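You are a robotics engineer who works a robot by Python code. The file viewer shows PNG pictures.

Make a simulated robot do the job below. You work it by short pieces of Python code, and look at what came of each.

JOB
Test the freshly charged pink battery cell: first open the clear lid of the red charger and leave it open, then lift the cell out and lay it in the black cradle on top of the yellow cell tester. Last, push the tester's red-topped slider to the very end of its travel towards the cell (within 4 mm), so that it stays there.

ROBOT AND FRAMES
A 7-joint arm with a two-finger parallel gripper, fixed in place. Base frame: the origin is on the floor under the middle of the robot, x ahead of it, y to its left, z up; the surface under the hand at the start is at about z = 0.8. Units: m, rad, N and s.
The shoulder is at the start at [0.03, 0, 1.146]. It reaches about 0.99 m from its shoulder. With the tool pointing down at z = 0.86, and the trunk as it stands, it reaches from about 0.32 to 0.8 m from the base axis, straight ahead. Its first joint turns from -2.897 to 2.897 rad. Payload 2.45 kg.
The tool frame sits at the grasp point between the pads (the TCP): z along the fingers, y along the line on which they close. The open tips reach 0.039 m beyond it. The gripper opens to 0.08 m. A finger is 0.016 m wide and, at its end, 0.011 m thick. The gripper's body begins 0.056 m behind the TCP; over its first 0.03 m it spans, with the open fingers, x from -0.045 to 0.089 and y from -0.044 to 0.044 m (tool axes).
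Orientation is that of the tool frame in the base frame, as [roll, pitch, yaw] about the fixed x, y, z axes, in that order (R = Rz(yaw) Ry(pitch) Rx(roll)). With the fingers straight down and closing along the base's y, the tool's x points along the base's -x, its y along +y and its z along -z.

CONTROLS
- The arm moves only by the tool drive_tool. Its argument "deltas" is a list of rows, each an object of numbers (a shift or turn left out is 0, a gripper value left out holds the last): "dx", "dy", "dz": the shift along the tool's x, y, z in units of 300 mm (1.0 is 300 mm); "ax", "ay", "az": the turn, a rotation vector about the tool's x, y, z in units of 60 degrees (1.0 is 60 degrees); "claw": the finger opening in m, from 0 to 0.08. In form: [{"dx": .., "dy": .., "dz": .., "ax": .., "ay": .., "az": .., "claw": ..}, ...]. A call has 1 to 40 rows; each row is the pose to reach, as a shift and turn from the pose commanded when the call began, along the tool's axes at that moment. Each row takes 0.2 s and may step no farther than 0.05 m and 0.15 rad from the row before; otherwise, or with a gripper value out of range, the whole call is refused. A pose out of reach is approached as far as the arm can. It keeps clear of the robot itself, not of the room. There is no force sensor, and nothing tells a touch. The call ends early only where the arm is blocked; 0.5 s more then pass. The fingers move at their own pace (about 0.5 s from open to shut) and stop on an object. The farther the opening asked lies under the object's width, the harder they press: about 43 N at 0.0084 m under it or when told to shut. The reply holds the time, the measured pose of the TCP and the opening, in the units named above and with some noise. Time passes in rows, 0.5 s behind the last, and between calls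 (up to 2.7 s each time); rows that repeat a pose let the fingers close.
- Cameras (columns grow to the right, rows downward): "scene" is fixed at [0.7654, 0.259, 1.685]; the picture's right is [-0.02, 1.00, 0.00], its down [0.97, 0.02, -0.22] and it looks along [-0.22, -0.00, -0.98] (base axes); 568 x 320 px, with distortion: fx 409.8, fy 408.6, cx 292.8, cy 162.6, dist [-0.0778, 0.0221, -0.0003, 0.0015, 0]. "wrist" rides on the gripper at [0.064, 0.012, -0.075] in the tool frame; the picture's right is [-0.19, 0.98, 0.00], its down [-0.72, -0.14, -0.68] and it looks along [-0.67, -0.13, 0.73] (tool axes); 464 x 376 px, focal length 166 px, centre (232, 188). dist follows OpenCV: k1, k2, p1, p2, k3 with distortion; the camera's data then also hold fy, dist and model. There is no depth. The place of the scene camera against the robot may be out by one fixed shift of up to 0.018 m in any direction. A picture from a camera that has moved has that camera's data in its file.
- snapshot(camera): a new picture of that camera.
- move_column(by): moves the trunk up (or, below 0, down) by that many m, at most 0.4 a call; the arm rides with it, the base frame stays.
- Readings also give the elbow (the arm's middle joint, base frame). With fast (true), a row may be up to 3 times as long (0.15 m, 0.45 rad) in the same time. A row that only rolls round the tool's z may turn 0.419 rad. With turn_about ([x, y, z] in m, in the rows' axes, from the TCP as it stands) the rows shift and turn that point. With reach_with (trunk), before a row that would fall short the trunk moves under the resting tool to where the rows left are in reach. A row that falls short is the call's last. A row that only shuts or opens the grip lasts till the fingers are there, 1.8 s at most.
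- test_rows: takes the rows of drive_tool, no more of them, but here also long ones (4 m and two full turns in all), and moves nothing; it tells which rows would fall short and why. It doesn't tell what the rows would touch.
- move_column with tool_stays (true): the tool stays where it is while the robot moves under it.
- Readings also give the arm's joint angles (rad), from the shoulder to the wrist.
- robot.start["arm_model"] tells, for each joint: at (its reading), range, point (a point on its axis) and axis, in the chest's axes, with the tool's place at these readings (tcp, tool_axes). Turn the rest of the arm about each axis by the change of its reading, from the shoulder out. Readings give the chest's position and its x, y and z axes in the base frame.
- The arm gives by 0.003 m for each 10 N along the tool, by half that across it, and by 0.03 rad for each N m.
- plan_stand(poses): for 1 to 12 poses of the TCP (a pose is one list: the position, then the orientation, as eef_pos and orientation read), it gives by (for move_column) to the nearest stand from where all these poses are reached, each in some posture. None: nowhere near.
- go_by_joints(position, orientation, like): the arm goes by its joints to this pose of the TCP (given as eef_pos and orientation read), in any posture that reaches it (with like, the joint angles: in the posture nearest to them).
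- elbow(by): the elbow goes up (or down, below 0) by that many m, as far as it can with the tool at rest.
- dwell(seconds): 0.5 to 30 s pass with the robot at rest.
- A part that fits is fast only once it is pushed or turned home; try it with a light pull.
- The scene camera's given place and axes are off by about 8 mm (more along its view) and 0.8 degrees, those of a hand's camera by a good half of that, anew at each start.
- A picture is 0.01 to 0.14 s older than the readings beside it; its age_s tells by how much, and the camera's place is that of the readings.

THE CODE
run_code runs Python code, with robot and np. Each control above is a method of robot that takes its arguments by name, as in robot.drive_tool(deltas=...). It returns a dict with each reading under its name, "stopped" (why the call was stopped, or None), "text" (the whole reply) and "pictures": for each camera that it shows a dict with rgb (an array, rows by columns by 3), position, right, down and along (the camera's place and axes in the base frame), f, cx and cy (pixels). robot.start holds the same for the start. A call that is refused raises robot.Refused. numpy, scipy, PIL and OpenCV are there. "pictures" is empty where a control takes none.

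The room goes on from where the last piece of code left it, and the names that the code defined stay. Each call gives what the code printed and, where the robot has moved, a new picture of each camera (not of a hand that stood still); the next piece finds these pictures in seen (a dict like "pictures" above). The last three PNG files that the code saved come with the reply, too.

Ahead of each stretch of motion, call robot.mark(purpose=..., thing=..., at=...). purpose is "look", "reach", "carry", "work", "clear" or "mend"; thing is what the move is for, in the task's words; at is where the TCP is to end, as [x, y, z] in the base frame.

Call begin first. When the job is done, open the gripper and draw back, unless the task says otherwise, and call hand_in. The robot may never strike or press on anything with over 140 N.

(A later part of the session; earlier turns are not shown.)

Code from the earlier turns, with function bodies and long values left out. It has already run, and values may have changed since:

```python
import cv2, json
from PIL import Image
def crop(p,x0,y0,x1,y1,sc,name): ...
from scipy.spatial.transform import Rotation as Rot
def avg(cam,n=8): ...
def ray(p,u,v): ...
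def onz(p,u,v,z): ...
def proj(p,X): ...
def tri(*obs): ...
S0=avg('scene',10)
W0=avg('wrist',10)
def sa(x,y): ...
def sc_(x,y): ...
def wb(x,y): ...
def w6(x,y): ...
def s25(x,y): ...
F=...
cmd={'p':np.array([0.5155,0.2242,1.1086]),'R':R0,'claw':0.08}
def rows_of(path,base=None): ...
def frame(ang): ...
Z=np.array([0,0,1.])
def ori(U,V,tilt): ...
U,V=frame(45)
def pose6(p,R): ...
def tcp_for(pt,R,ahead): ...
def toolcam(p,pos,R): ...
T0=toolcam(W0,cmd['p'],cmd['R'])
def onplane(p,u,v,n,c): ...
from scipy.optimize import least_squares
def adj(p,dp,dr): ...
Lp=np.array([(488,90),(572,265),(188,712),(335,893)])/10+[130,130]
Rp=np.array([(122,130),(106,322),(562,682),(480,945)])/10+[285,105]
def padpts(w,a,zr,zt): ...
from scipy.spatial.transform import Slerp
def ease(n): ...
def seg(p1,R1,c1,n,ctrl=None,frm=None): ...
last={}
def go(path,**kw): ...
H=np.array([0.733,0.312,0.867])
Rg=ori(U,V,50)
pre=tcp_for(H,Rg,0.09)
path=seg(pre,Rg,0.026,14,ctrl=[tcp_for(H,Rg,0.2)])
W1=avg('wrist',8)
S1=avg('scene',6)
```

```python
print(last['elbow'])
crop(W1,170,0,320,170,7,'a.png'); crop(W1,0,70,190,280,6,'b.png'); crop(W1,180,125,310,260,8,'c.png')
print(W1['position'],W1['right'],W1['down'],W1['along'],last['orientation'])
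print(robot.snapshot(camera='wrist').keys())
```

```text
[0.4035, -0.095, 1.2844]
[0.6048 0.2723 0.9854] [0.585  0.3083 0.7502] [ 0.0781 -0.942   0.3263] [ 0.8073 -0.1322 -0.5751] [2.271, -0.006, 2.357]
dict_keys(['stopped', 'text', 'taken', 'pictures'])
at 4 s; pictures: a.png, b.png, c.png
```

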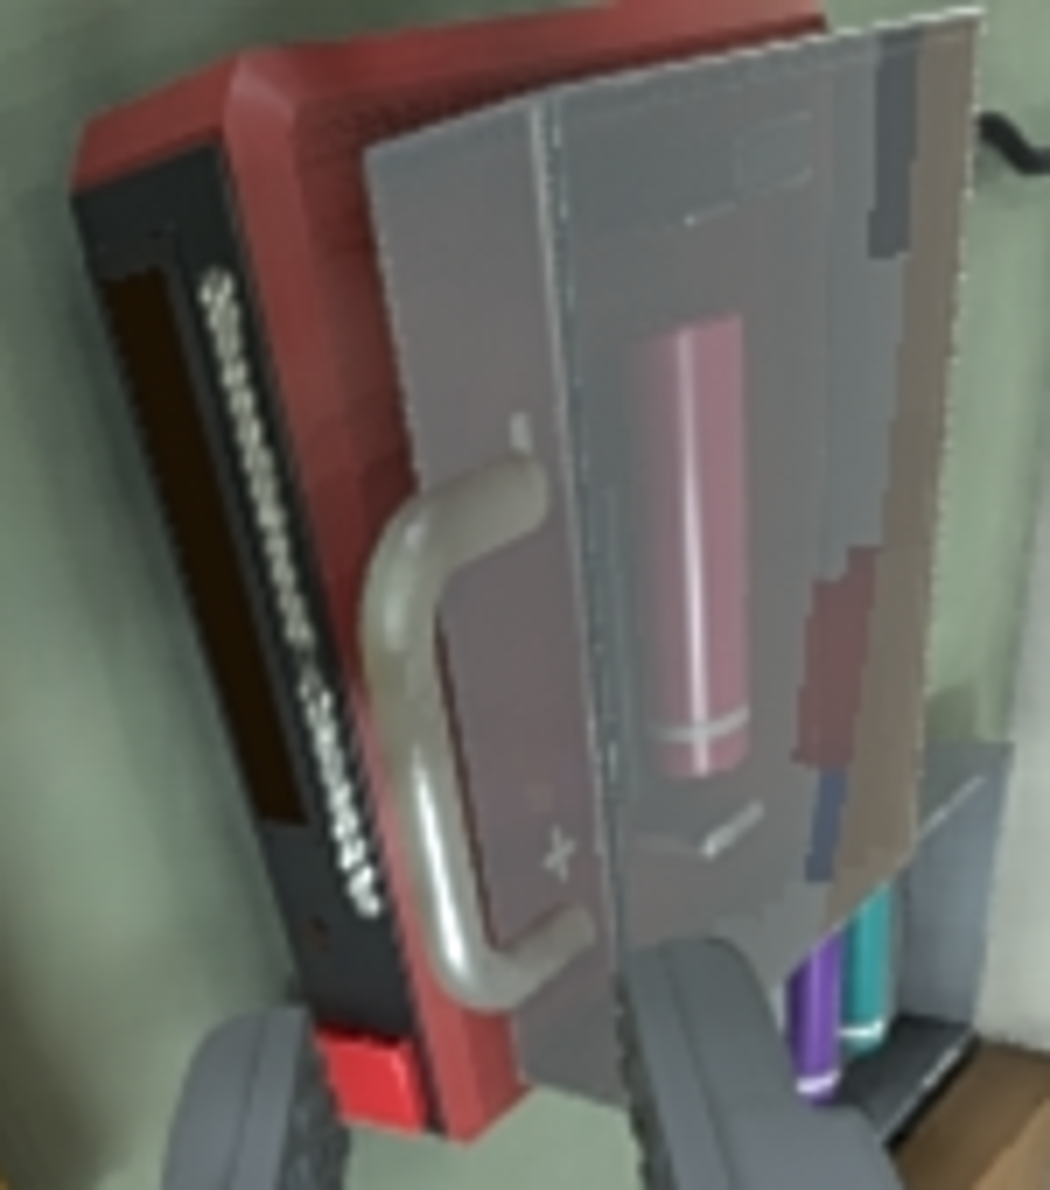

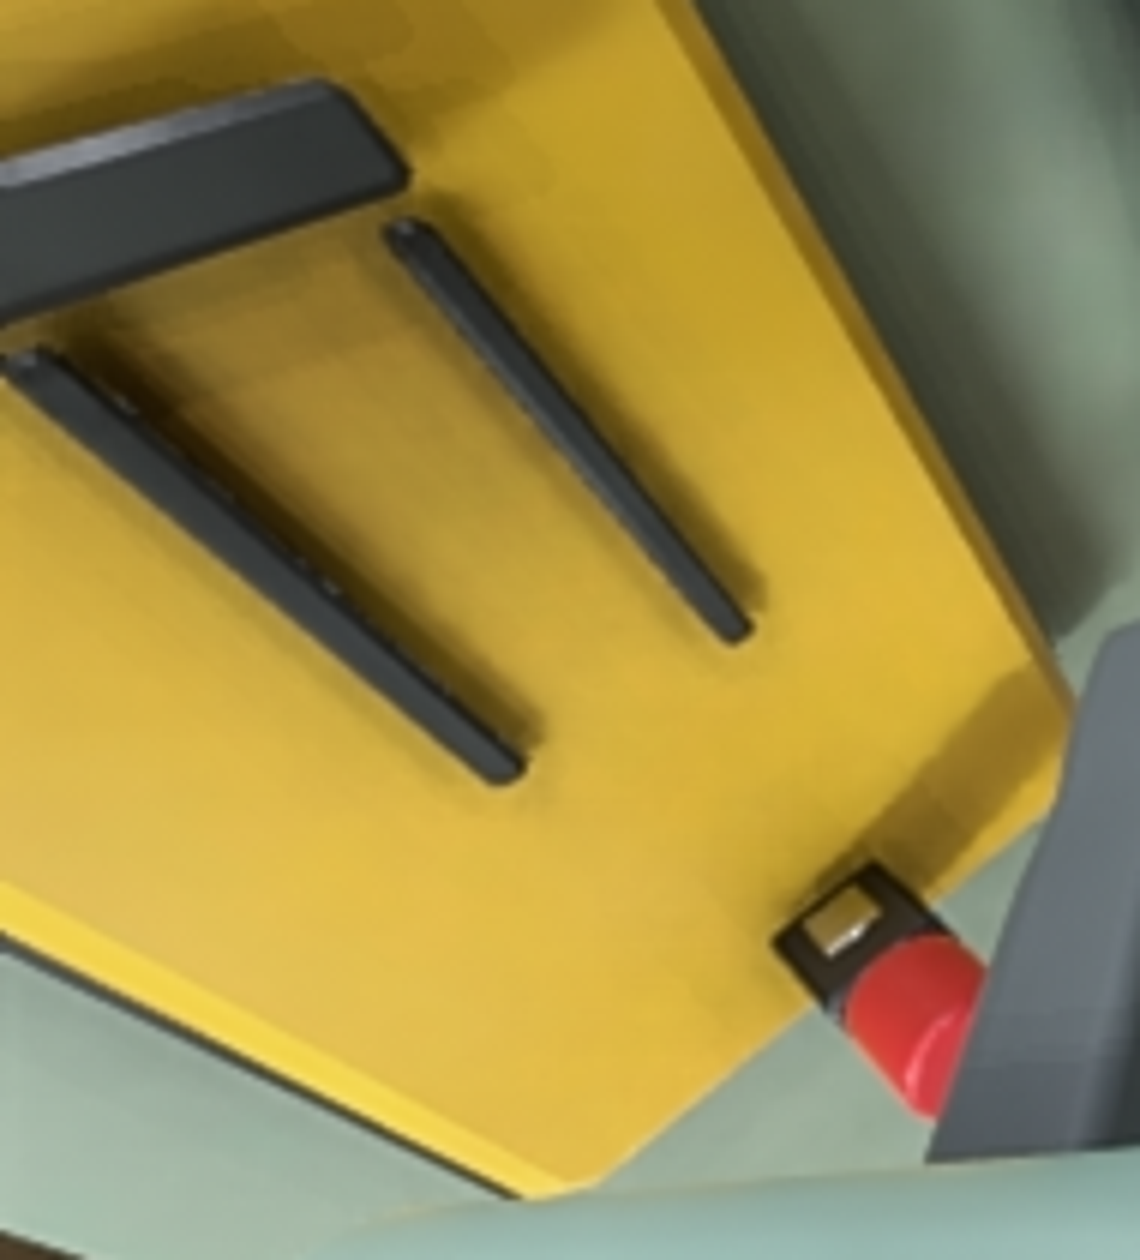

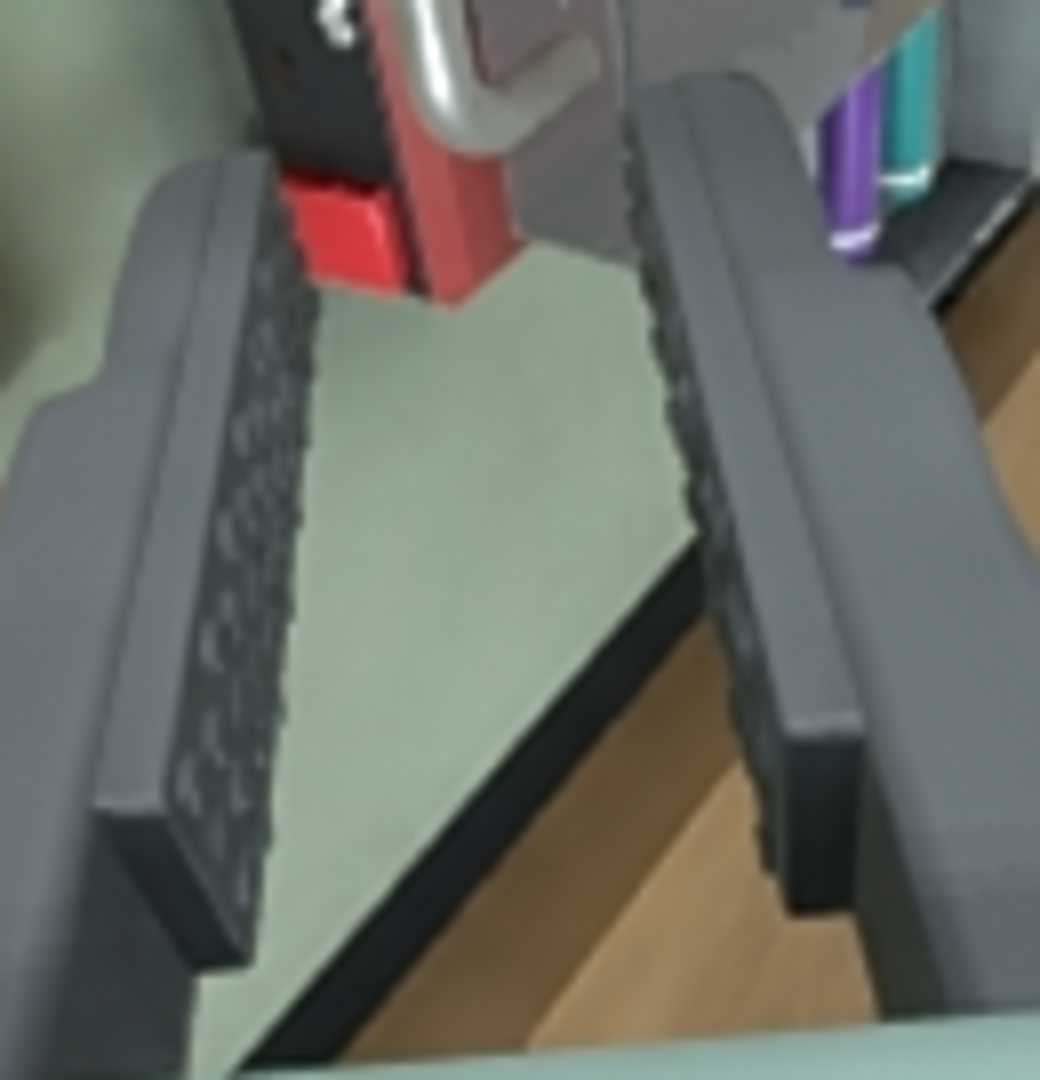

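```python
def a7(x,y): return (W1,170+x/7,y/7)
def b6(x,y): return (W1,x/6,70+y/6)
def c8(x,y): return (180+x/8,125+y/8)
Lp1=np.array([c8(268,152),c8(318,290),c8(163,806),c8(248,965)]); Rp1=np.array([c8(635,88),c8(630,240),c8(788,737),c8(790,912)])
camT=adj(T0,np.array([-0.0092,-0.0056,0.0003]),np.array([0,0,-0.0032]))
for n,P,yy in (('L',Lp1,-0.0129),('R',Rp1,0.0129)):
    for u,v in P: print(n,onplane(camT,u,v,[0,1,0],yy))
def res(x):
    c=adj(T0,x[:3],x[3:6]); r=(proj(c,padpts(0.04+x[12],*x[6:9]))-np.vstack([Lp,Rp])).ravel()/0.5
    r1=(proj(c,padpts(0.0129+x[12],x[6],x[9],x[10])+[x[11],0,0])-np.vstack([Lp1,Rp1]))/0.5; r1[5]*=0.1
    return np.r_[r,r1.ravel(),x[:3]/0.005,x[3:6]/0.01,(x[8]-0.039)/0.002,x[11]/0.0005,x[12]/0.002]
o=least_squares(res,np.r_[np.zeros(6),0.008,-0.02,0.039,-0.02,0.039,0,0]); print(o.x,np.round(o.fun,1))
```

```text
L [ 0.0095 -0.0129  0.0127]
L [-0.0049 -0.0129  0.0161]
L [ 0.009  -0.0129 -0.0428]
L [-0.0041 -0.0129 -0.0431]
R [0.0135 0.0129 0.0046]
R [-0.0096  0.0129  0.0234]
R [ 0.0088  0.0129 -0.0428]
R [-0.0042  0.0129 -0.0431]
[-0.0078 -0.0049  0.0026  0.0036 -0.0004 -0.0007  0.0072 -0.0214  0.0386
 -0.0382  0.0231 -0.0002  0.0011] [ 1.3  0.9 -0.6 -0.4 -0.4 -0.7 -0.4  0.4  0.2 -1.4  0.6  0.6 -0.8  1.8
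 -0.1 -1.2  1.3 -0.9 -0.3  2.1 -0.4  0.4  0.2 -0.5 -1.8 -0.8  0.3  0.1
  0.8 -0.1  0.5 -0.2 -1.6 -1.   0.5  0.4 -0.  -0.1 -0.2 -0.3  0.5]
at 4 s; pictures: none, as the robot has not moved
```

```python
crop(S1,265,170,365,270,10,'a.png')
def measured(r): return np.array(r['eef_pos']),Rot.from_euler('xyz',r['orientation'])
# the tool's pose behind a wrist picture, from the picture's own camera data
Cn=np.stack([T0['right'],T0['down'],T0['along']],1); Cn=Rot.from_matrix(Cn); Pn=T0['position'].copy()
def toolpose(p):
    Rc=Rot.from_matrix(np.stack([p['right'],p['down'],p['along']],1)); R=Rc*Cn.inv(); return p['position']-R.apply(Pn),R
def wcal(p,x):
    pos,R=toolpose(p); return adj(p,R.apply(x[:3]),R.apply(x[3:6]))
print(toolpose(W1)[0],toolpose(W1)[1].as_euler('xyz'))
views={'S0':S0,'W0':W0,'W1':W1,'S1':S1}
def O(t,s=0.6):
    for k,v in views.items():
        if v is t[0]: return (k,t[1],t[2],s)
PT={k:[O(t,0.7) for t in v] for k,v in F.items()}
for k in ('btn','white c','white c2','tester c1','tester c2','tester c3','cell +','handle L','handle R','lid BL'): PT[k]=[(a,b,c,1.2) for a,b,c,_ in PT[k]]
PT['rail1 end'].append(O(b6(497,765),1.5));PT['rail2 end'].append(O(b6(730,630),1.5));PT['rail1 st'].append(O(b6(20,372),2));PT['rail2 st'].append(O(b6(402,235),2))
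PT['handle Lroot'].append(O(a7(583,928),1));PT['handle Rroot'].append(O(a7(533,490),1))
PT['lid FR']=[O(sa(592,193)),O(a7(545,95))];PT['lid BR']=[O(sa(948,555)),O(a7(982,12))];PT['lid BL'].append(O(a7(912,858),1))
PT['plus']=[O(sa(345,572),.4),O(a7(558,855),.4)];PT['minus']=[O(sa(545,392),.4),O(a7(520,432),.4)]
PT['band']=[O(sa(487,628),1),O(a7(705,727),1.5)]
PT['contact']=[O(sa(425,685),.8),O(a7(735,828),1),O(wb(455,607),.8)]
PADS=[('W0',0.04,Lp,Rp),('W1',0.0129,Lp1,Rp1)]
TIPS=[('S0','W0',0,[-0.007,-0.04],(250/10+225,452/10+50)),('S0','W0',0,[-0.007,0.04],(765/10+225,452/10+50))]
def bundle(show=True):
    names=list(PT); X0=np.concatenate([tri(*[(views[a],b,c) for a,b,c,_ in PT[k]])[0] for k in names]); npad=len(PADS)
    def cams(x): return {k:(wcal(v,x[:6]) if k[0]=='W' else adj(v,x[6:9],x[9:12])) for k,v in views.items()}
    def res(x):
        C=cams(x); a,ln,dw=x[12:15]; zt=x[15:15+npad]; X=x[15+npad:].reshape(-1,3); r=[]
        for k,P in zip(names,X):
            for v,u_,v_,s in PT[k]: r+=list((proj(C[v],P)[0]-[u_,v_])/s)
        cT=adj(T0,x[:3],x[3:6])
        for i,(v,w,L,R_) in enumerate(PADS):
            e=(proj(cT,padpts(w+dw,a,zt[i]-ln,zt[i]))-np.vstack([L,R_]))/0.7
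            if i>0: e[5]*=0.1
            r+=list(np.nan_to_num(e).ravel())
        for sv,wv,i,xy,uv in TIPS:
            pos,R=toolpose(views[wv]); r+=list((proj(C[sv],pos+R.apply([xy[0],xy[1],zt[i]]))[0]-uv)/0.7)
        return np.r_[r,x[:3]/0.005,x[3:6]/0.008,x[6:9]/0.012,x[9:12]/0.014,(zt[0]-0.039)/0.003,dw/0.001]
    o=least_squares(res,np.r_[np.zeros(12),0.007,0.06,0,[0.039]+[0.02]*(npad-1),X0],x_scale=0.01,loss='soft_l1')
    x=o.x; X=dict(zip(names,x[15+npad:].reshape(-1,3))); C=cams(x)
    print('wrist',x[:6],'scene',x[6:12],'pad',x[12:15],'tips',x[15:15+npad],'cost',o.cost,len(o.fun))
    if show:
        for k in names: print(k,X[k],'uv',round(X[k]@U,4),round(X[k]@V,4),[round(float(np.linalg.norm(proj(C[v],X[k])[0]-[u_,v_])),1) for v,u_,v_,s in PT[k]])
    return x,X,C
cal,X,C=bundle()
```

```text
[0.6843 0.2636 0.9272] [ 2.2696 -0.0051  2.3568]
wrist [-0.0078 -0.005   0.002   0.0028 -0.0024 -0.0012] scene [ 0.0015  0.0028 -0.0066 -0.0113 -0.0048 -0.0032] pad [0.0072 0.0602 0.001 ] tips [0.0379 0.0211] cost 13.212604081643828 170
slider top [0.6827 0.1899 0.8794] uv 0.6171 -0.3485 [0.1, 0.1]
rail1 end [0.6402 0.2145 0.847 ] uv 0.6043 -0.3011 [0.3, 0.3, 0.7]
rail2 end [0.6592 0.2331 0.8473] uv 0.6309 -0.3013 [0.2, 0.1, 0.1]
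rail1 st [0.6073 0.2471 0.848 ] uv 0.6042 -0.2548 [0.5, 0.1, 0.8]
rail2 st [0.6263 0.2659 0.8482] uv 0.6309 -0.2549 [0.3, 0.3, 0.3]
stop [0.61   0.2622 0.8569] uv 0.6168 -0.2459 [0.1, 0.1]
tester c1 [0.6577 0.1504 0.8382] uv 0.5714 -0.3587 [0.0, 0.1]
tester c2 [0.7203 0.2156 0.8402] uv 0.6618 -0.3569 [0.1, 0.1]
tester c3 [0.6204 0.315  0.8386] uv 0.6615 -0.216 [0.2, 0.2]
handle L [0.7495 0.2912 0.8679] uv 0.7359 -0.3241 [0.2, 0.3]
handle R [0.7111 0.3298 0.8686] uv 0.736 -0.2696 [0.4, 0.5]
handle Lroot [0.7697 0.3068 0.8699] uv 0.7612 -0.3273 [0.3, 0.1, 0.3]
handle Rroot [0.7284 0.349  0.8693] uv 0.7619 -0.2682 [0.3, 0.4, 0.5]
lid FL [0.7935 0.2816 0.8777] uv 0.7602 -0.3619 [0.0, 0.0]
lid BL [0.8693 0.3579 0.8786] uv 0.8678 -0.3616 [0.1, 0.6, 0.2]
cell + [0.8008 0.3484 0.8635] uv 0.8126 -0.3199 [0.1, 0.1]
btn [0.7725 0.2732 0.8298] uv 0.7395 -0.3531 [0.2, 0.2]
white c [0.5478 0.3328 0.812 ] uv 0.6227 -0.1521 [0.5, 0.3]
white c2 [0.6522 0.436  0.8165] uv 0.7695 -0.1529 [0.1, 0.1]
circle [0.549  0.4229 0.8168] uv 0.6872 -0.0892 [0.2, 0.1]
lid FR [0.7049 0.3735 0.8762] uv 0.7626 -0.2343 [0.4, 0.1]
lid BR [0.7804 0.4485 0.8785] uv 0.8689 -0.2347 [0.0, 0.0]
plus [0.7862 0.3227 0.8482] uv 0.7841 -0.3277 [0.1, 0.1]
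minus [0.7458 0.3692 0.8475] uv 0.7884 -0.2663 [1.0, 0.2]
band [0.7974 0.3519 0.862 ] uv 0.8127 -0.315 [0.3, 0.3]
contact [0.809  0.3384 0.868 ] uv 0.8113 -0.3327 [0.1, 0.3, 0.5]
at 4 s; pictures: a.png
```

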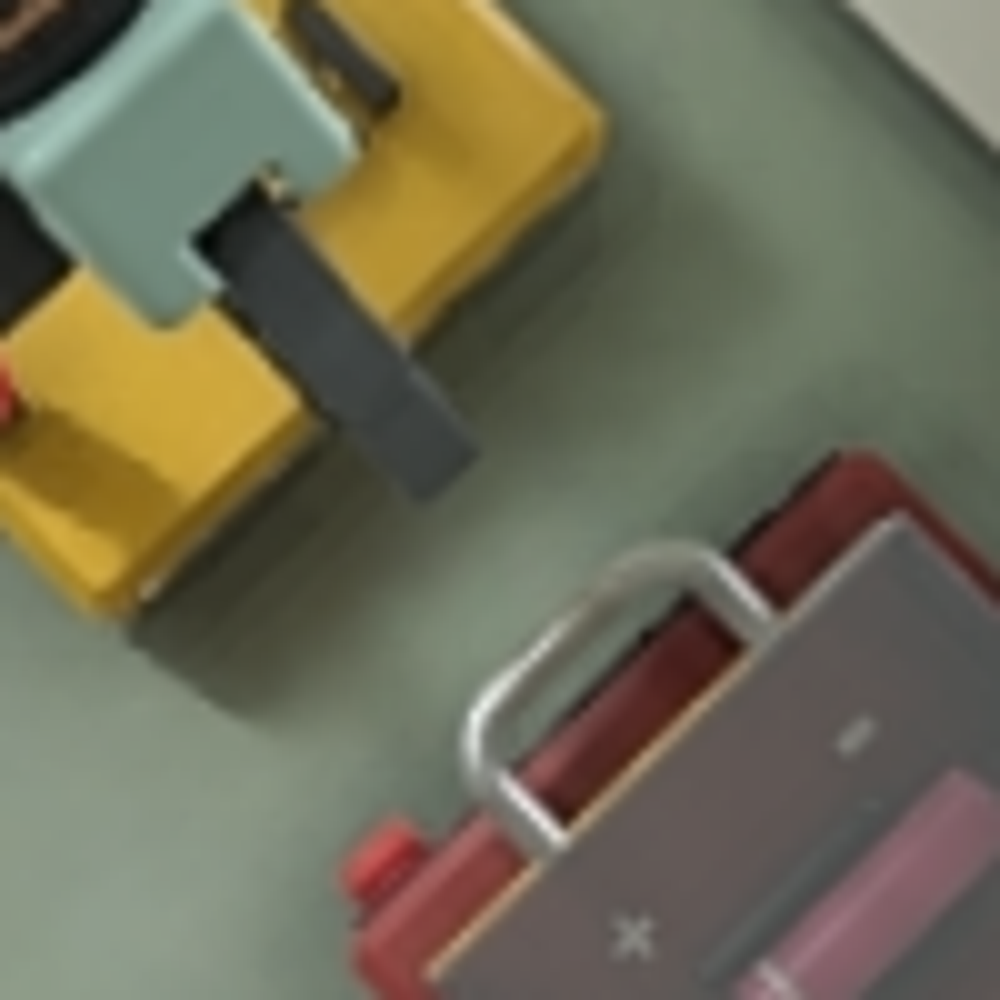

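```python
pos,R=toolpose(W1)
print(proj(C['S1'],pos+R.apply([[-0.008,0.021,0.021],[0.008,0.021,0.021]])),np.array([(425,500),(478,455)])/10+[265,170])
Uc,Vc=frame(44.2)
def P(u,v,z,fr=None):
    a,b=fr or (Uc,Vc); return a*u+b*v+Z*z
def uvz(p,fr=None):
    a,b=fr or (Uc,Vc); return np.array([p@a,p@b,p[2]])
for k in ('lid FL','lid FR','lid BL','lid BR','handle Lroot','handle Rroot','handle L','handle R','plus','band'): print(k,uvz(X[k]))
def over(cam,box,sc,name,lines=(),pts=()):
    x0,y0,x1,y1=box
    im=np.array(Image.fromarray(cam['rgb']).crop(box).resize((int((x1-x0)*sc),int((y1-y0)*sc)),Image.BICUBIC))
    for L in lines:
        q=((proj(cam,np.array(L))-[x0,y0])*sc).round().astype(np.int32); cv2.polylines(im,[q],False,(0,255,0),1,cv2.LINE_AA)
    for p in pts:
        q=((proj(cam,np.array(p))[0]-[x0,y0])*sc).round().astype(int); cv2.circle(im,tuple(map(int,q)),3,(0,255,255),-1)
    Image.fromarray(im).save(name)
def line_uz(obs,fr=None):
    a,b=fr or (Uc,Vc); A=[];B=[]
    for c,u_,v_ in obs:
        o,d=ray(c,u_,v_); n=np.cross(d,b); n/=np.linalg.norm(n); A.append([n@a,n[2]]); B.append(n@o)
    s=np.linalg.lstsq(np.array(A),np.array(B),rcond=None)[0]; return s,np.array(A)@s-B
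bar,e=line_uz([(C['S0'],*sa(240,345)[1:]),(C['S0'],*sa(320,268)[1:]),(C['W1'],*a7(410,720)[1:]),(C['W1'],*a7(445,890)[1:]),(C['W0'],*wb(365,385)[1:])]);print(bar,e)
vm=(uvz(X['handle Lroot'])[1]+uvz(X['handle Rroot'])[1])/2; print(vm)
L=[[P(0.7575,vm-0.03,bar[1]),P(bar[0],vm-0.03,bar[1]),P(bar[0],vm+0.03,bar[1]),P(0.7575,vm+0.03,bar[1])],[X['lid FL'],X['lid FR'],X['lid BR'],X['lid BL'],X['lid FL']],[X['lid FR'],X['lid FR']-Z*0.03]]
over(C['W1'],(170,0,320,170),6,'a.png',L,[P(bar[0],vm,bar[1])]); over(C['S0'],(290,200,410,320),8,'b.png',L,[P(bar[0],vm,bar[1])])
```

```text
[[307.4035 222.0565]
 [313.6762 215.92  ]] [[307.5 220. ]
 [312.8 215.5]]
lid FL [ 0.7652 -0.3513  0.8777]
lid FR [ 0.7658 -0.2237  0.8762]
lid BL [ 0.8727 -0.3494  0.8786]
lid BR [ 0.8721 -0.2225  0.8785]
handle Lroot [ 0.7657 -0.3167  0.8699]
handle Rroot [ 0.7655 -0.2576  0.8693]
handle L [ 0.7403 -0.3138  0.8679]
handle R [ 0.7397 -0.2593  0.8686]
plus [ 0.7886 -0.3168  0.8482]
band [ 0.817  -0.3036  0.862 ]
[0.7371 0.8684] [ 0.      0.      0.0003 -0.0001 -0.0002]
-0.28713043915634706
at 4 s; pictures: a.png, b.png
```

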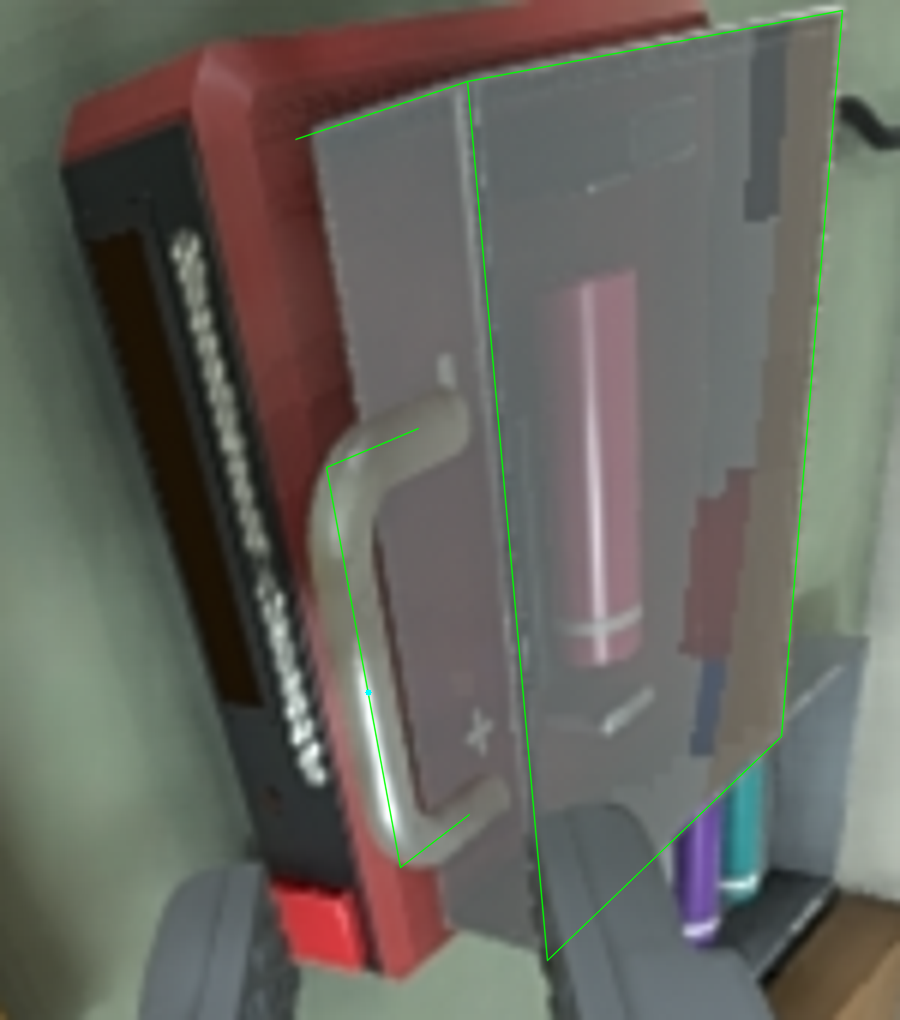

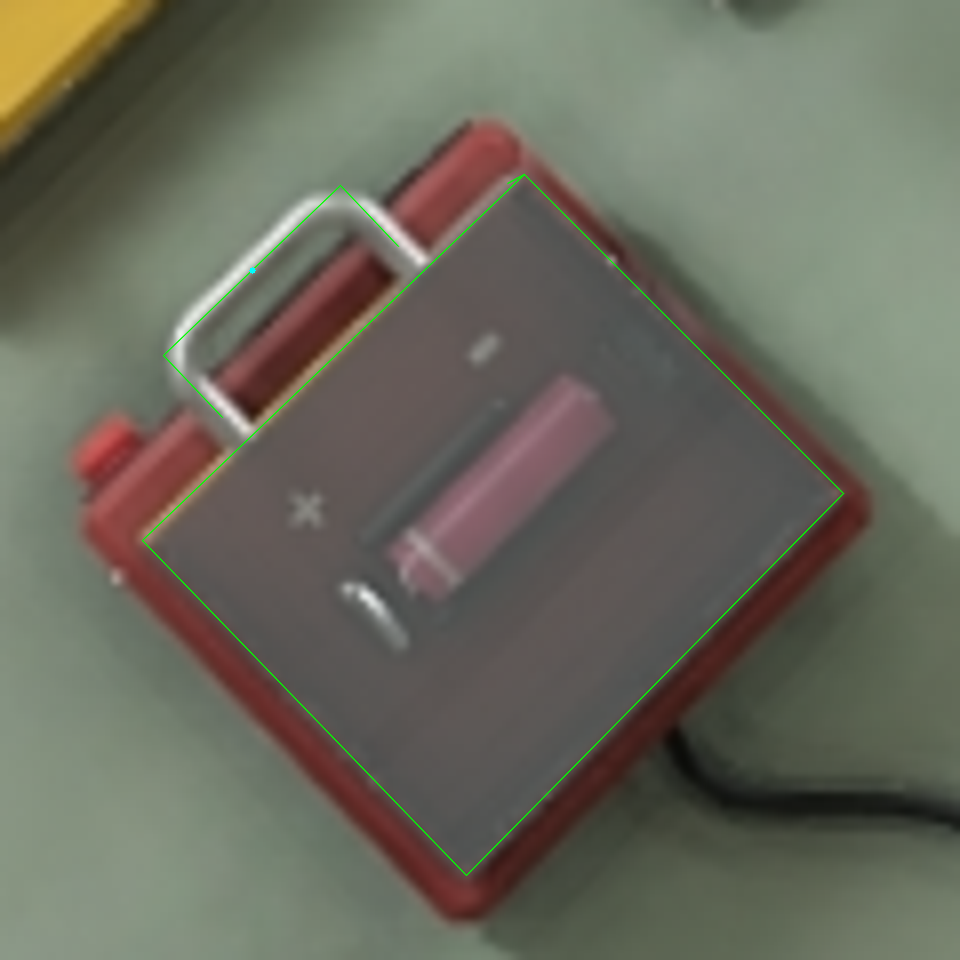

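```python
B0=P(bar[0],vm,bar[1]); print(B0)
Rg=ori(Uc,Vc,50)
p1=tcp_for(B0,Rg,0.002)
path=seg(p1,Rg,0.018,8,ctrl=[tcp_for(B0,Rg,0.05)])
path+=[(tcp_for(B0,Rg,0.001),Rg,0.009),(tcp_for(B0,Rg,0.0),Rg,0.009),(tcp_for(B0,Rg,-0.001),Rg,0.009)]
robot.mark(purpose='reach',thing='handle of the clear lid of the red charger',at=[float(x) for x in path[-1][0]])
r=go(path)
W2=avg('wrist',6);S2=avg('scene',6)
crop(W2,160,90,320,260,7,'a.png'); crop(S2,290,200,410,320,8,'b.png')
```

```text
[0.7286 0.308  0.8684]
stopped None t 6.9 pos [0.7277, 0.3093, 0.8683] err mm [-1.5  0.7  0.6] rot err [0.0014 0.     0.0028] w 0.0092 
joints [0.168, 1.314, 0.81, 1.45, 0.592, -0.19, 0.01] chest [-0.001, 0.0004, 1.1458]
at 7 s; pictures: scene, wrist, a.png, b.png
```

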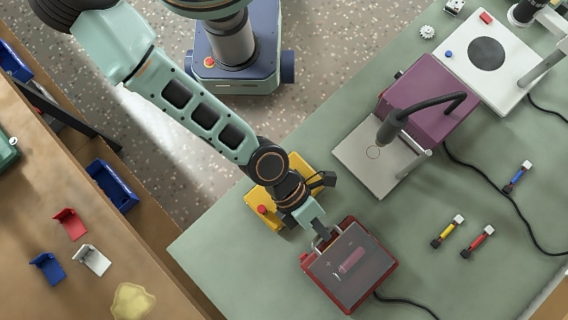

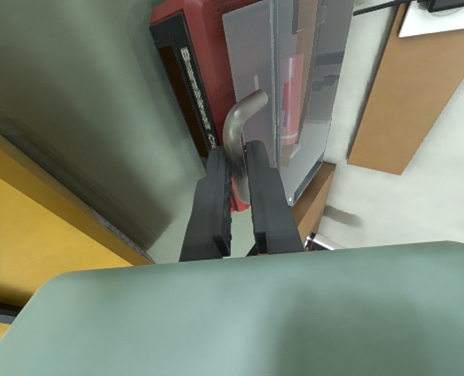

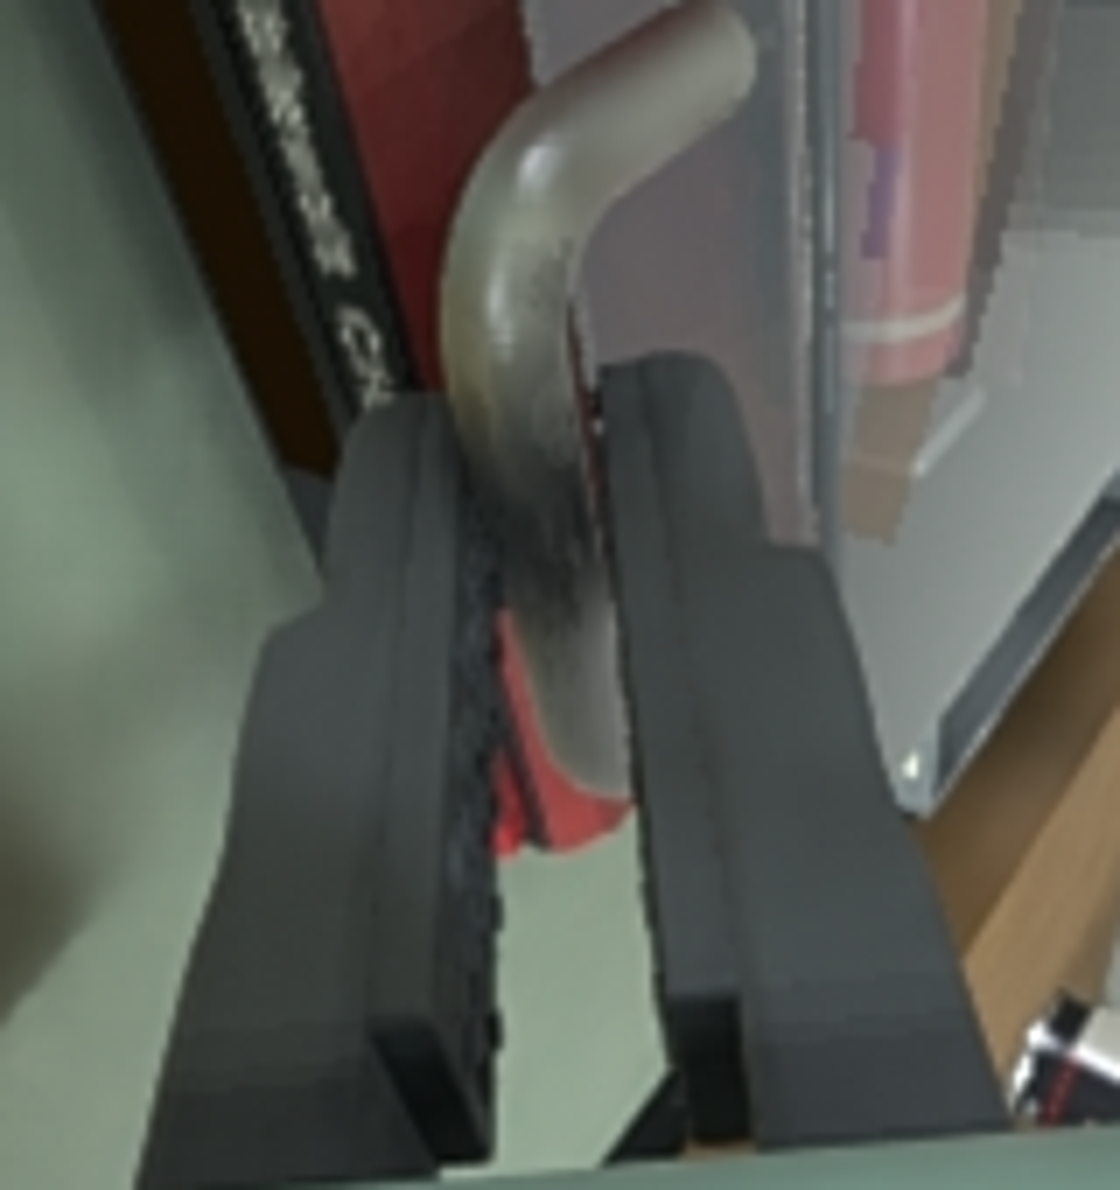

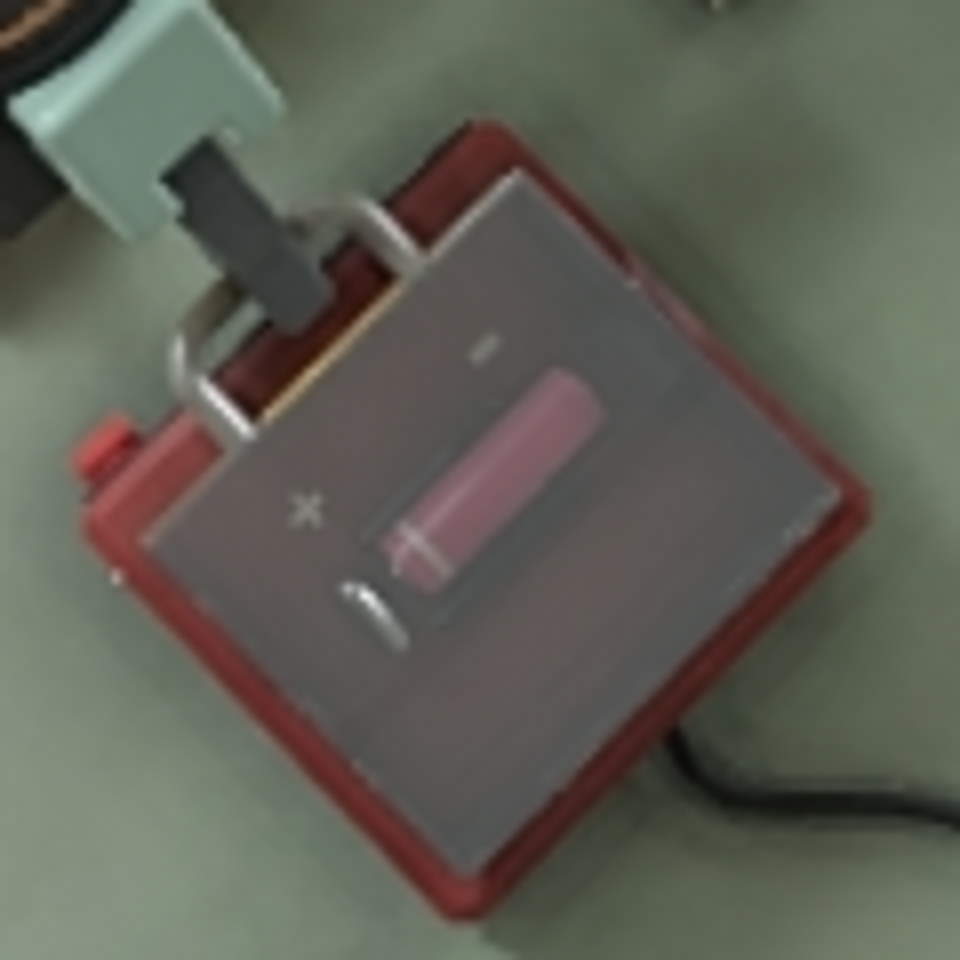

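```python
def d7(x,y): return (160+x/7,90+y/7)
camT=adj(T0,cal[:3],cal[3:6])
for n,uv in dict(Ltip=d7(443,395),Rtip=d7(603,368),Lroot=d7(430,1015),Rroot=d7(668,995)).items(): print(n,onplane(camT,*uv,[1,0,0],0.0072))
pos,R=toolpose(W2); print('bar in tool',R.inv().apply(B0-pos))
c=wcal(W2,cal)
over(c,(160,0,360,260),5,'a.png',L,[B0])
```

```text
Ltip [ 0.0072 -0.0077  0.016 ]
Rtip [0.0072 0.006  0.0158]
Lroot [ 0.0072 -0.0058 -0.0437]
Rroot [ 0.0072  0.0055 -0.0439]
bar in tool [-0.0027 -0.0012  0.0027]
at 7 s; pictures: a.png
```

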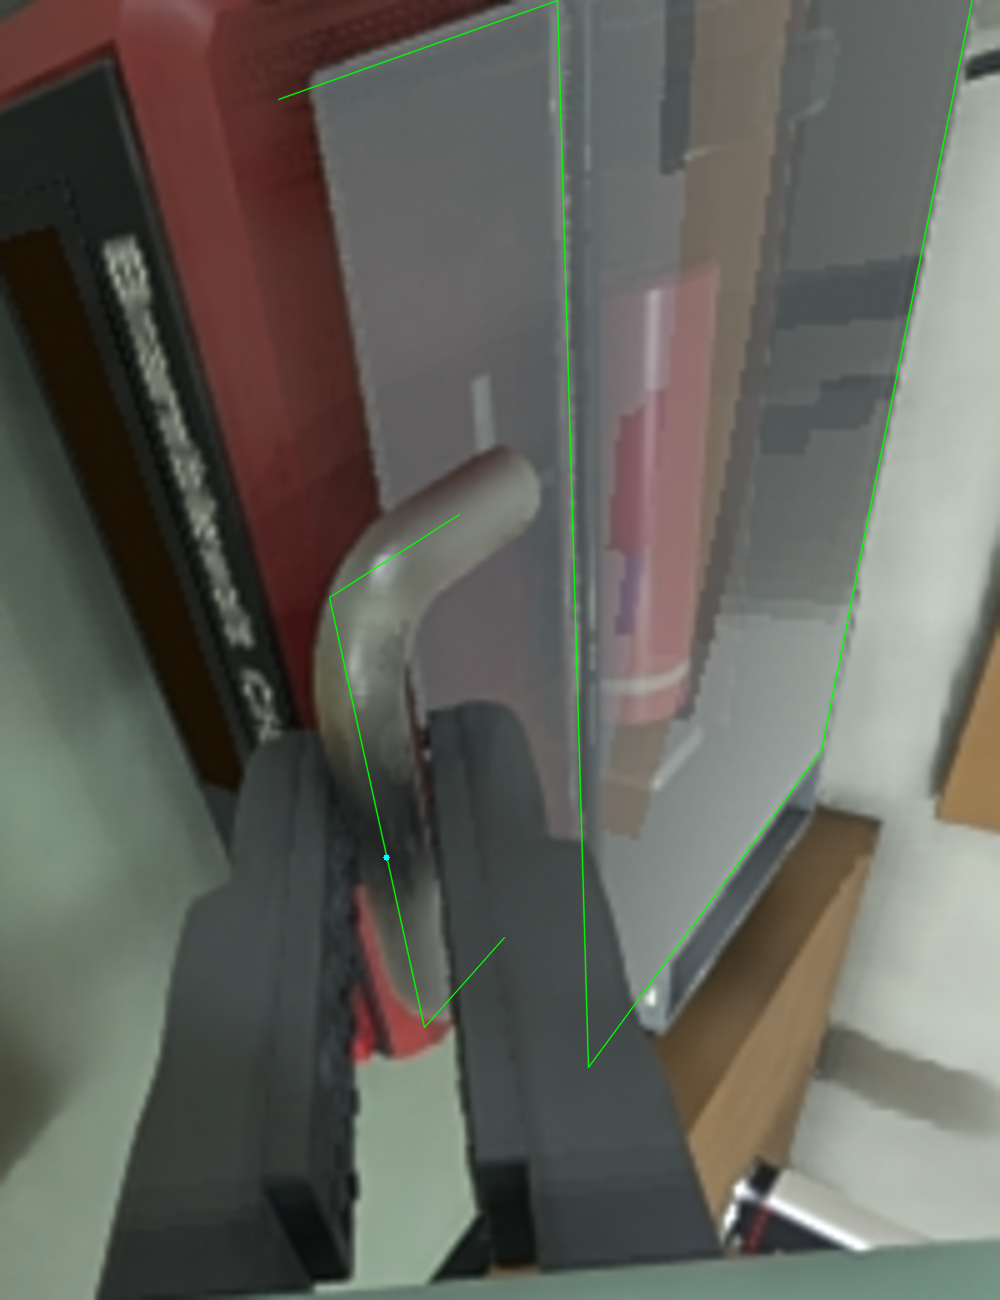

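```python
hinge=P(0.872,vm,0.856)
def lidpt(p,th,h=None):
    h=hinge if h is None else h
    return h+Rot.from_rotvec(Vc*np.radians(th)).apply(p-h)
path=[(tcp_for(lidpt(B0,30*s),Rg,-0.001+0.003*s),Rg,0.009) for s in ease(7)]
robot.mark(purpose='work',thing='open the clear lid of the red charger',at=[float(x) for x in tcp_for(lidpt(B0,100),Rg,0.002)])
r=go(path)
W3=avg('wrist',6);S3=avg('scene',6)
crop(W3,100,0,360,260,4,'a.png'); crop(S3,290,200,410,320,9,'b.png')
```

```text
stopped None t 8.7 pos [0.7455, 0.3226, 0.9362] err mm [ 0.6 -1.3  0.8] rot err [0.0014 0.     0.0028] w 0.0092 
joints [0.054, 1.14, 0.658, 1.412, 0.742, -0.063, 0.07] chest [0.0008, -0.0006, 1.1463]
at 9 s; pictures: scene, wrist, a.png, b.png
```

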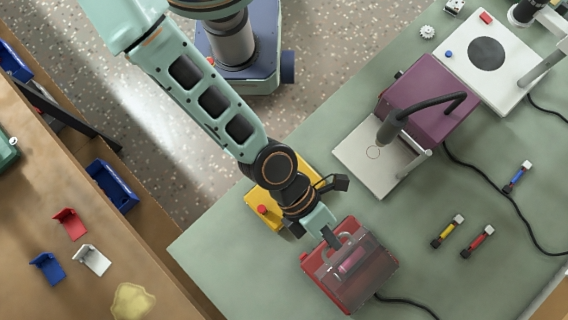

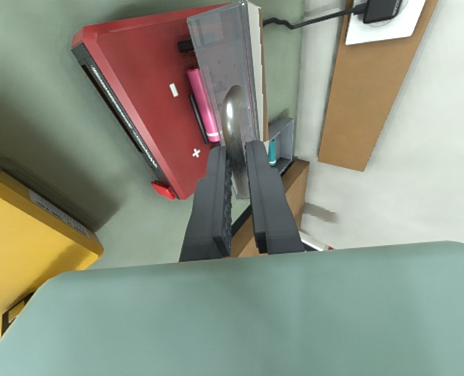

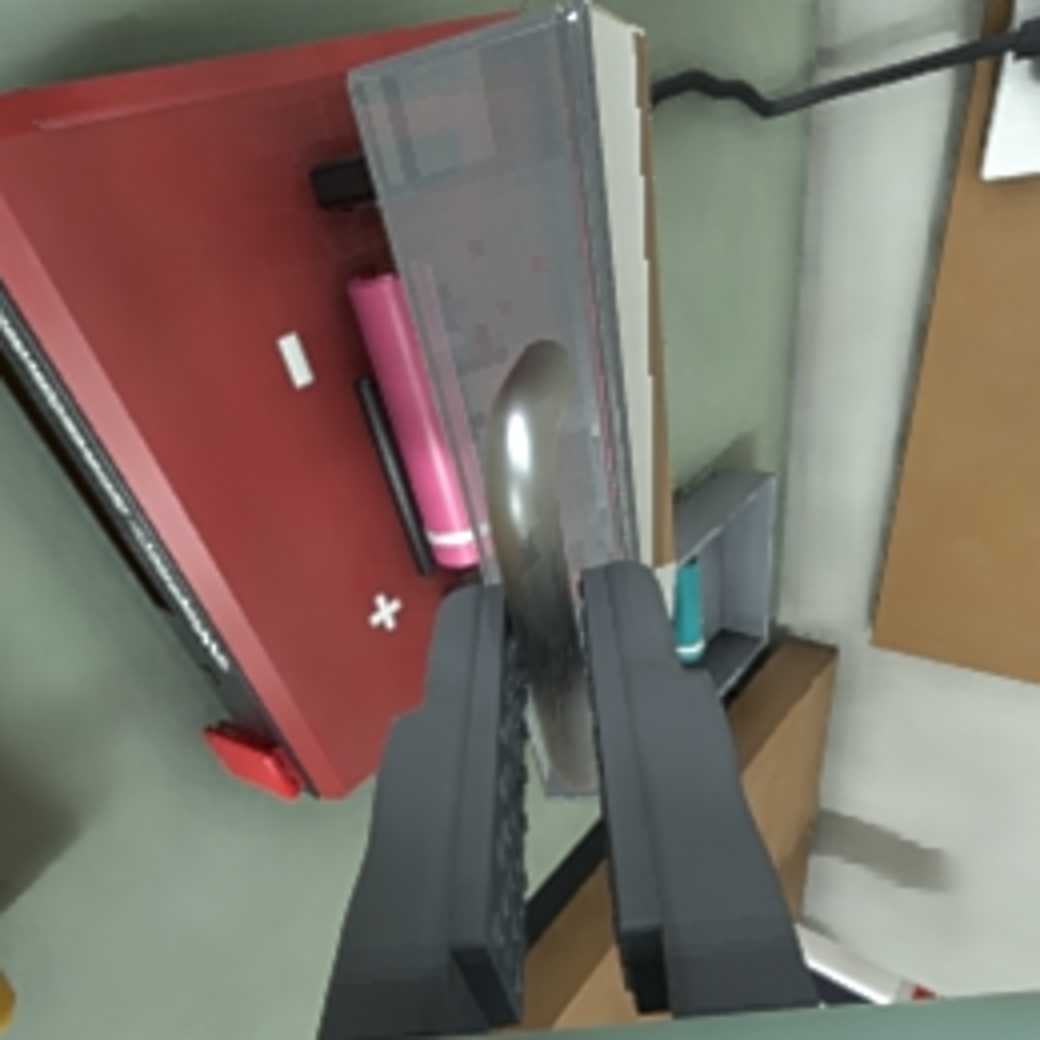

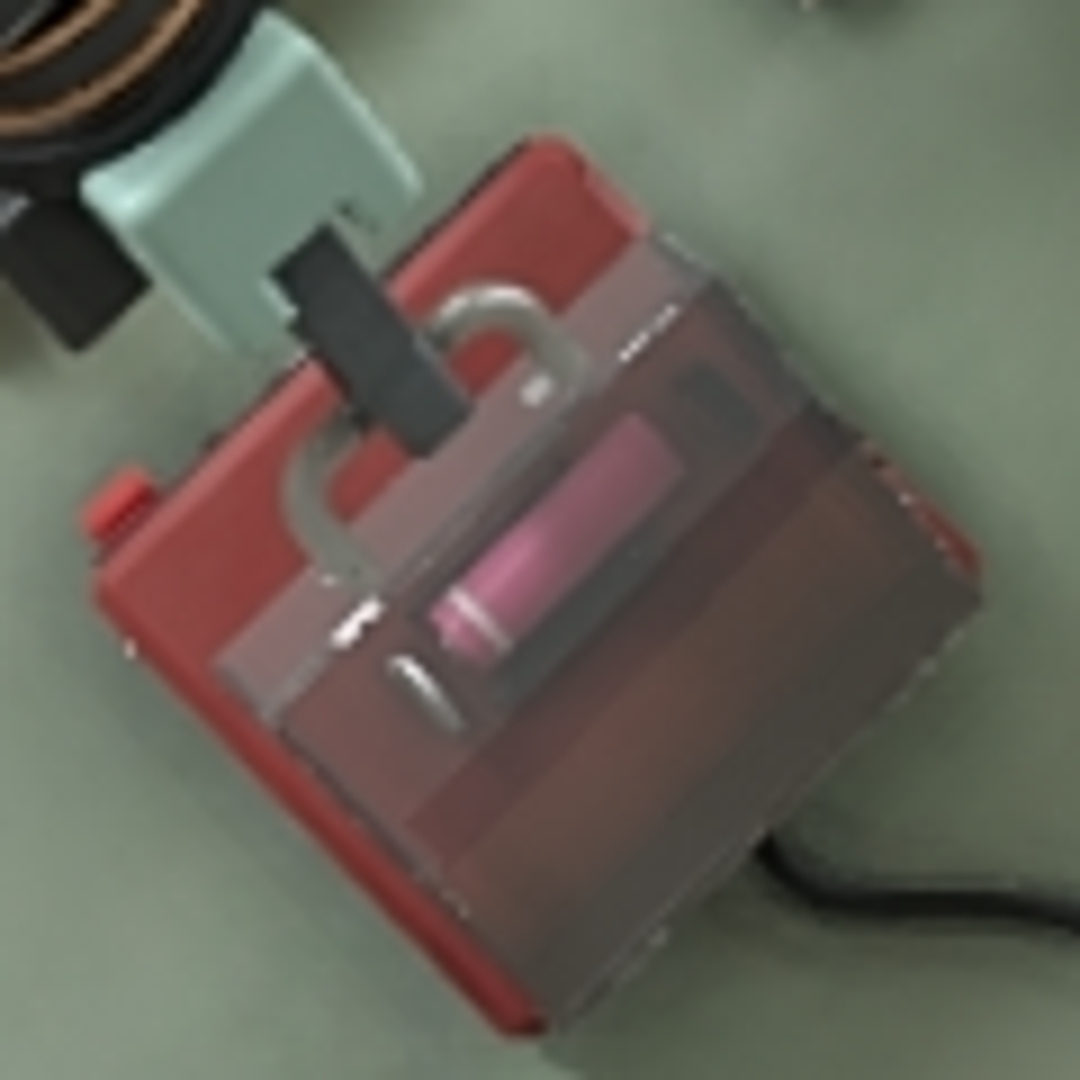

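```python
def e4(x,y): return (100+x/4,y/4)
def s9(x,y): return (290+x/9,200+y/9)
cS=C['S0']; cW=wcal(W3,cal)
FLt,FRt,BLt,BRt=P(0.7650,-0.3508,0.8778),P(0.7650,-0.2232,0.8778),P(0.8725,-0.3500,0.8780),P(0.8725,-0.2228,0.8780)
FLb,FRb=P(0.7650,-0.3508,0.8505),P(0.7650,-0.2232,0.8505)
obs=[(cS,FLt,s9(272,728)),(cS,FRt,s9(714,280)),(cS,BLt,s9(562,1035)),(cS,BRt,s9(984,600)),(cS,FLb,s9(214,668)),(cS,FRb,s9(652,228)),(cW,FRt,e4(582,3)),(cW,FRb,e4(349,74)),(cW,BRt,e4(643,32))]
def res(x):
    h=P(x[0],vm,x[1]); return np.concatenate([proj(c,lidpt(p,x[2],h))[0]-uv for c,p,uv in obs])
o=least_squares(res,[0.872,0.856,30],x_scale=[.01,.01,5],loss='soft_l1'); print(o.x,np.round(o.fun,1))
h=P(o.x[0],vm,o.x[1]); pos,R=toolpose(W3); print('bar in tool',R.inv().apply(lidpt(B0,o.x[2],h)-pos))
```

```text
[ 0.8767  0.8514 29.6615] [-0.8 -1.   0.9 -1.   0.6 -0.1  1.   0.5 -0.1 -0.7  0.4  0.2  0.  -0.2
  0.1  0.3 -0.1  2.8]
bar in tool [-0.0004  0.0002  0.0055]
at 9 s; pictures: none, as the robot has not moved
```

```python
hinge=P(0.875,vm,0.851)
for t in (50,55,60,65,70):
    R=ori(Uc,Vc,t)
    path=[(tcp_for(lidpt(B0,th),R,0.002),R,0.009) for th in (60,70,80,90,95,100,105,110,115)]
    print(t,robot.test_rows(deltas=rows_of(path))['text'][:110])
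for t in (15,20,25,30):
    R=ori(Uc,Vc,t); print(t,robot.test_rows(deltas=rows_of([(tcp_for(P(0.817,-0.28,0.857),R,0.014),R,0.03)]))['text'][:110])
```

```text
50 would fall short: row 7, 8, 9 (row 7: the arm is stretched; short by 0.012 m and 0.0 rad; no clear posture rea
55 would fall short: row 8, 9 (row 8: the arm is stretched; short by 0.014 m and 0.0 rad; no clear posture reache
60 would fall short: row 8, 9 (row 8: the arm is stretched; short by 0.005 m and 0.0 rad; no clear posture reache
65 would fall short: row 9 (row 9: the arm is stretched; short by 0.009 m and 0.0 rad; no clear posture reaches t
70 would fall short: row 9 (row 9: the arm is stretched; short by 0.005 m and 0.0 rad; the last pose is in reach 
15 every row is in reach
20 every row is in reach
25 every row is in reach
30 every row is in reach
at 9 s; pictures: scene, wrist
```

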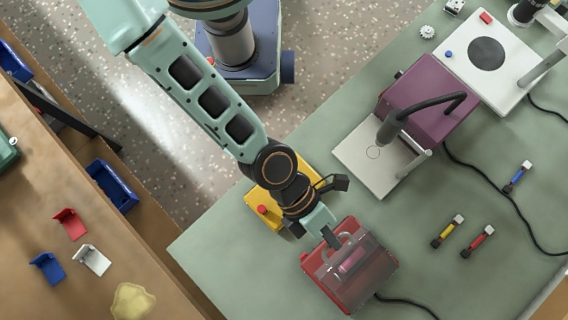

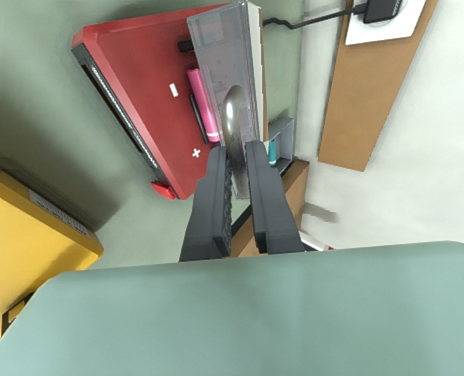

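```python
path=[(tcp_for(lidpt(B0,29.7+(90-29.7)*s),Rg,0.0045-0.0035*min(1,3*s)),Rg,0.009) for s in ease(11)]
robot.mark(purpose='work',thing='open the clear lid of the red charger',at=[float(x) for x in path[-1][0]])
r=go(path)
W4=avg('wrist',6);S4=avg('scene',6)
crop(W4,60,0,360,280,4,'a.png'); crop(S4,290,200,440,320,8,'b.png')
```

```text
stopped None t 11.1 pos [0.8371, 0.415, 0.99] err mm [-2.3 -0.7  0.4] rot err [-0.      0.0029  0.0008] w 0.0094 
joints [-0.433, 1.274, -0.058, 0.686, 0.778, 0.449, 0.653] chest [0.0008, -0.0006, 1.1462]
at 11 s; pictures: scene, wrist, a.png, b.png
```

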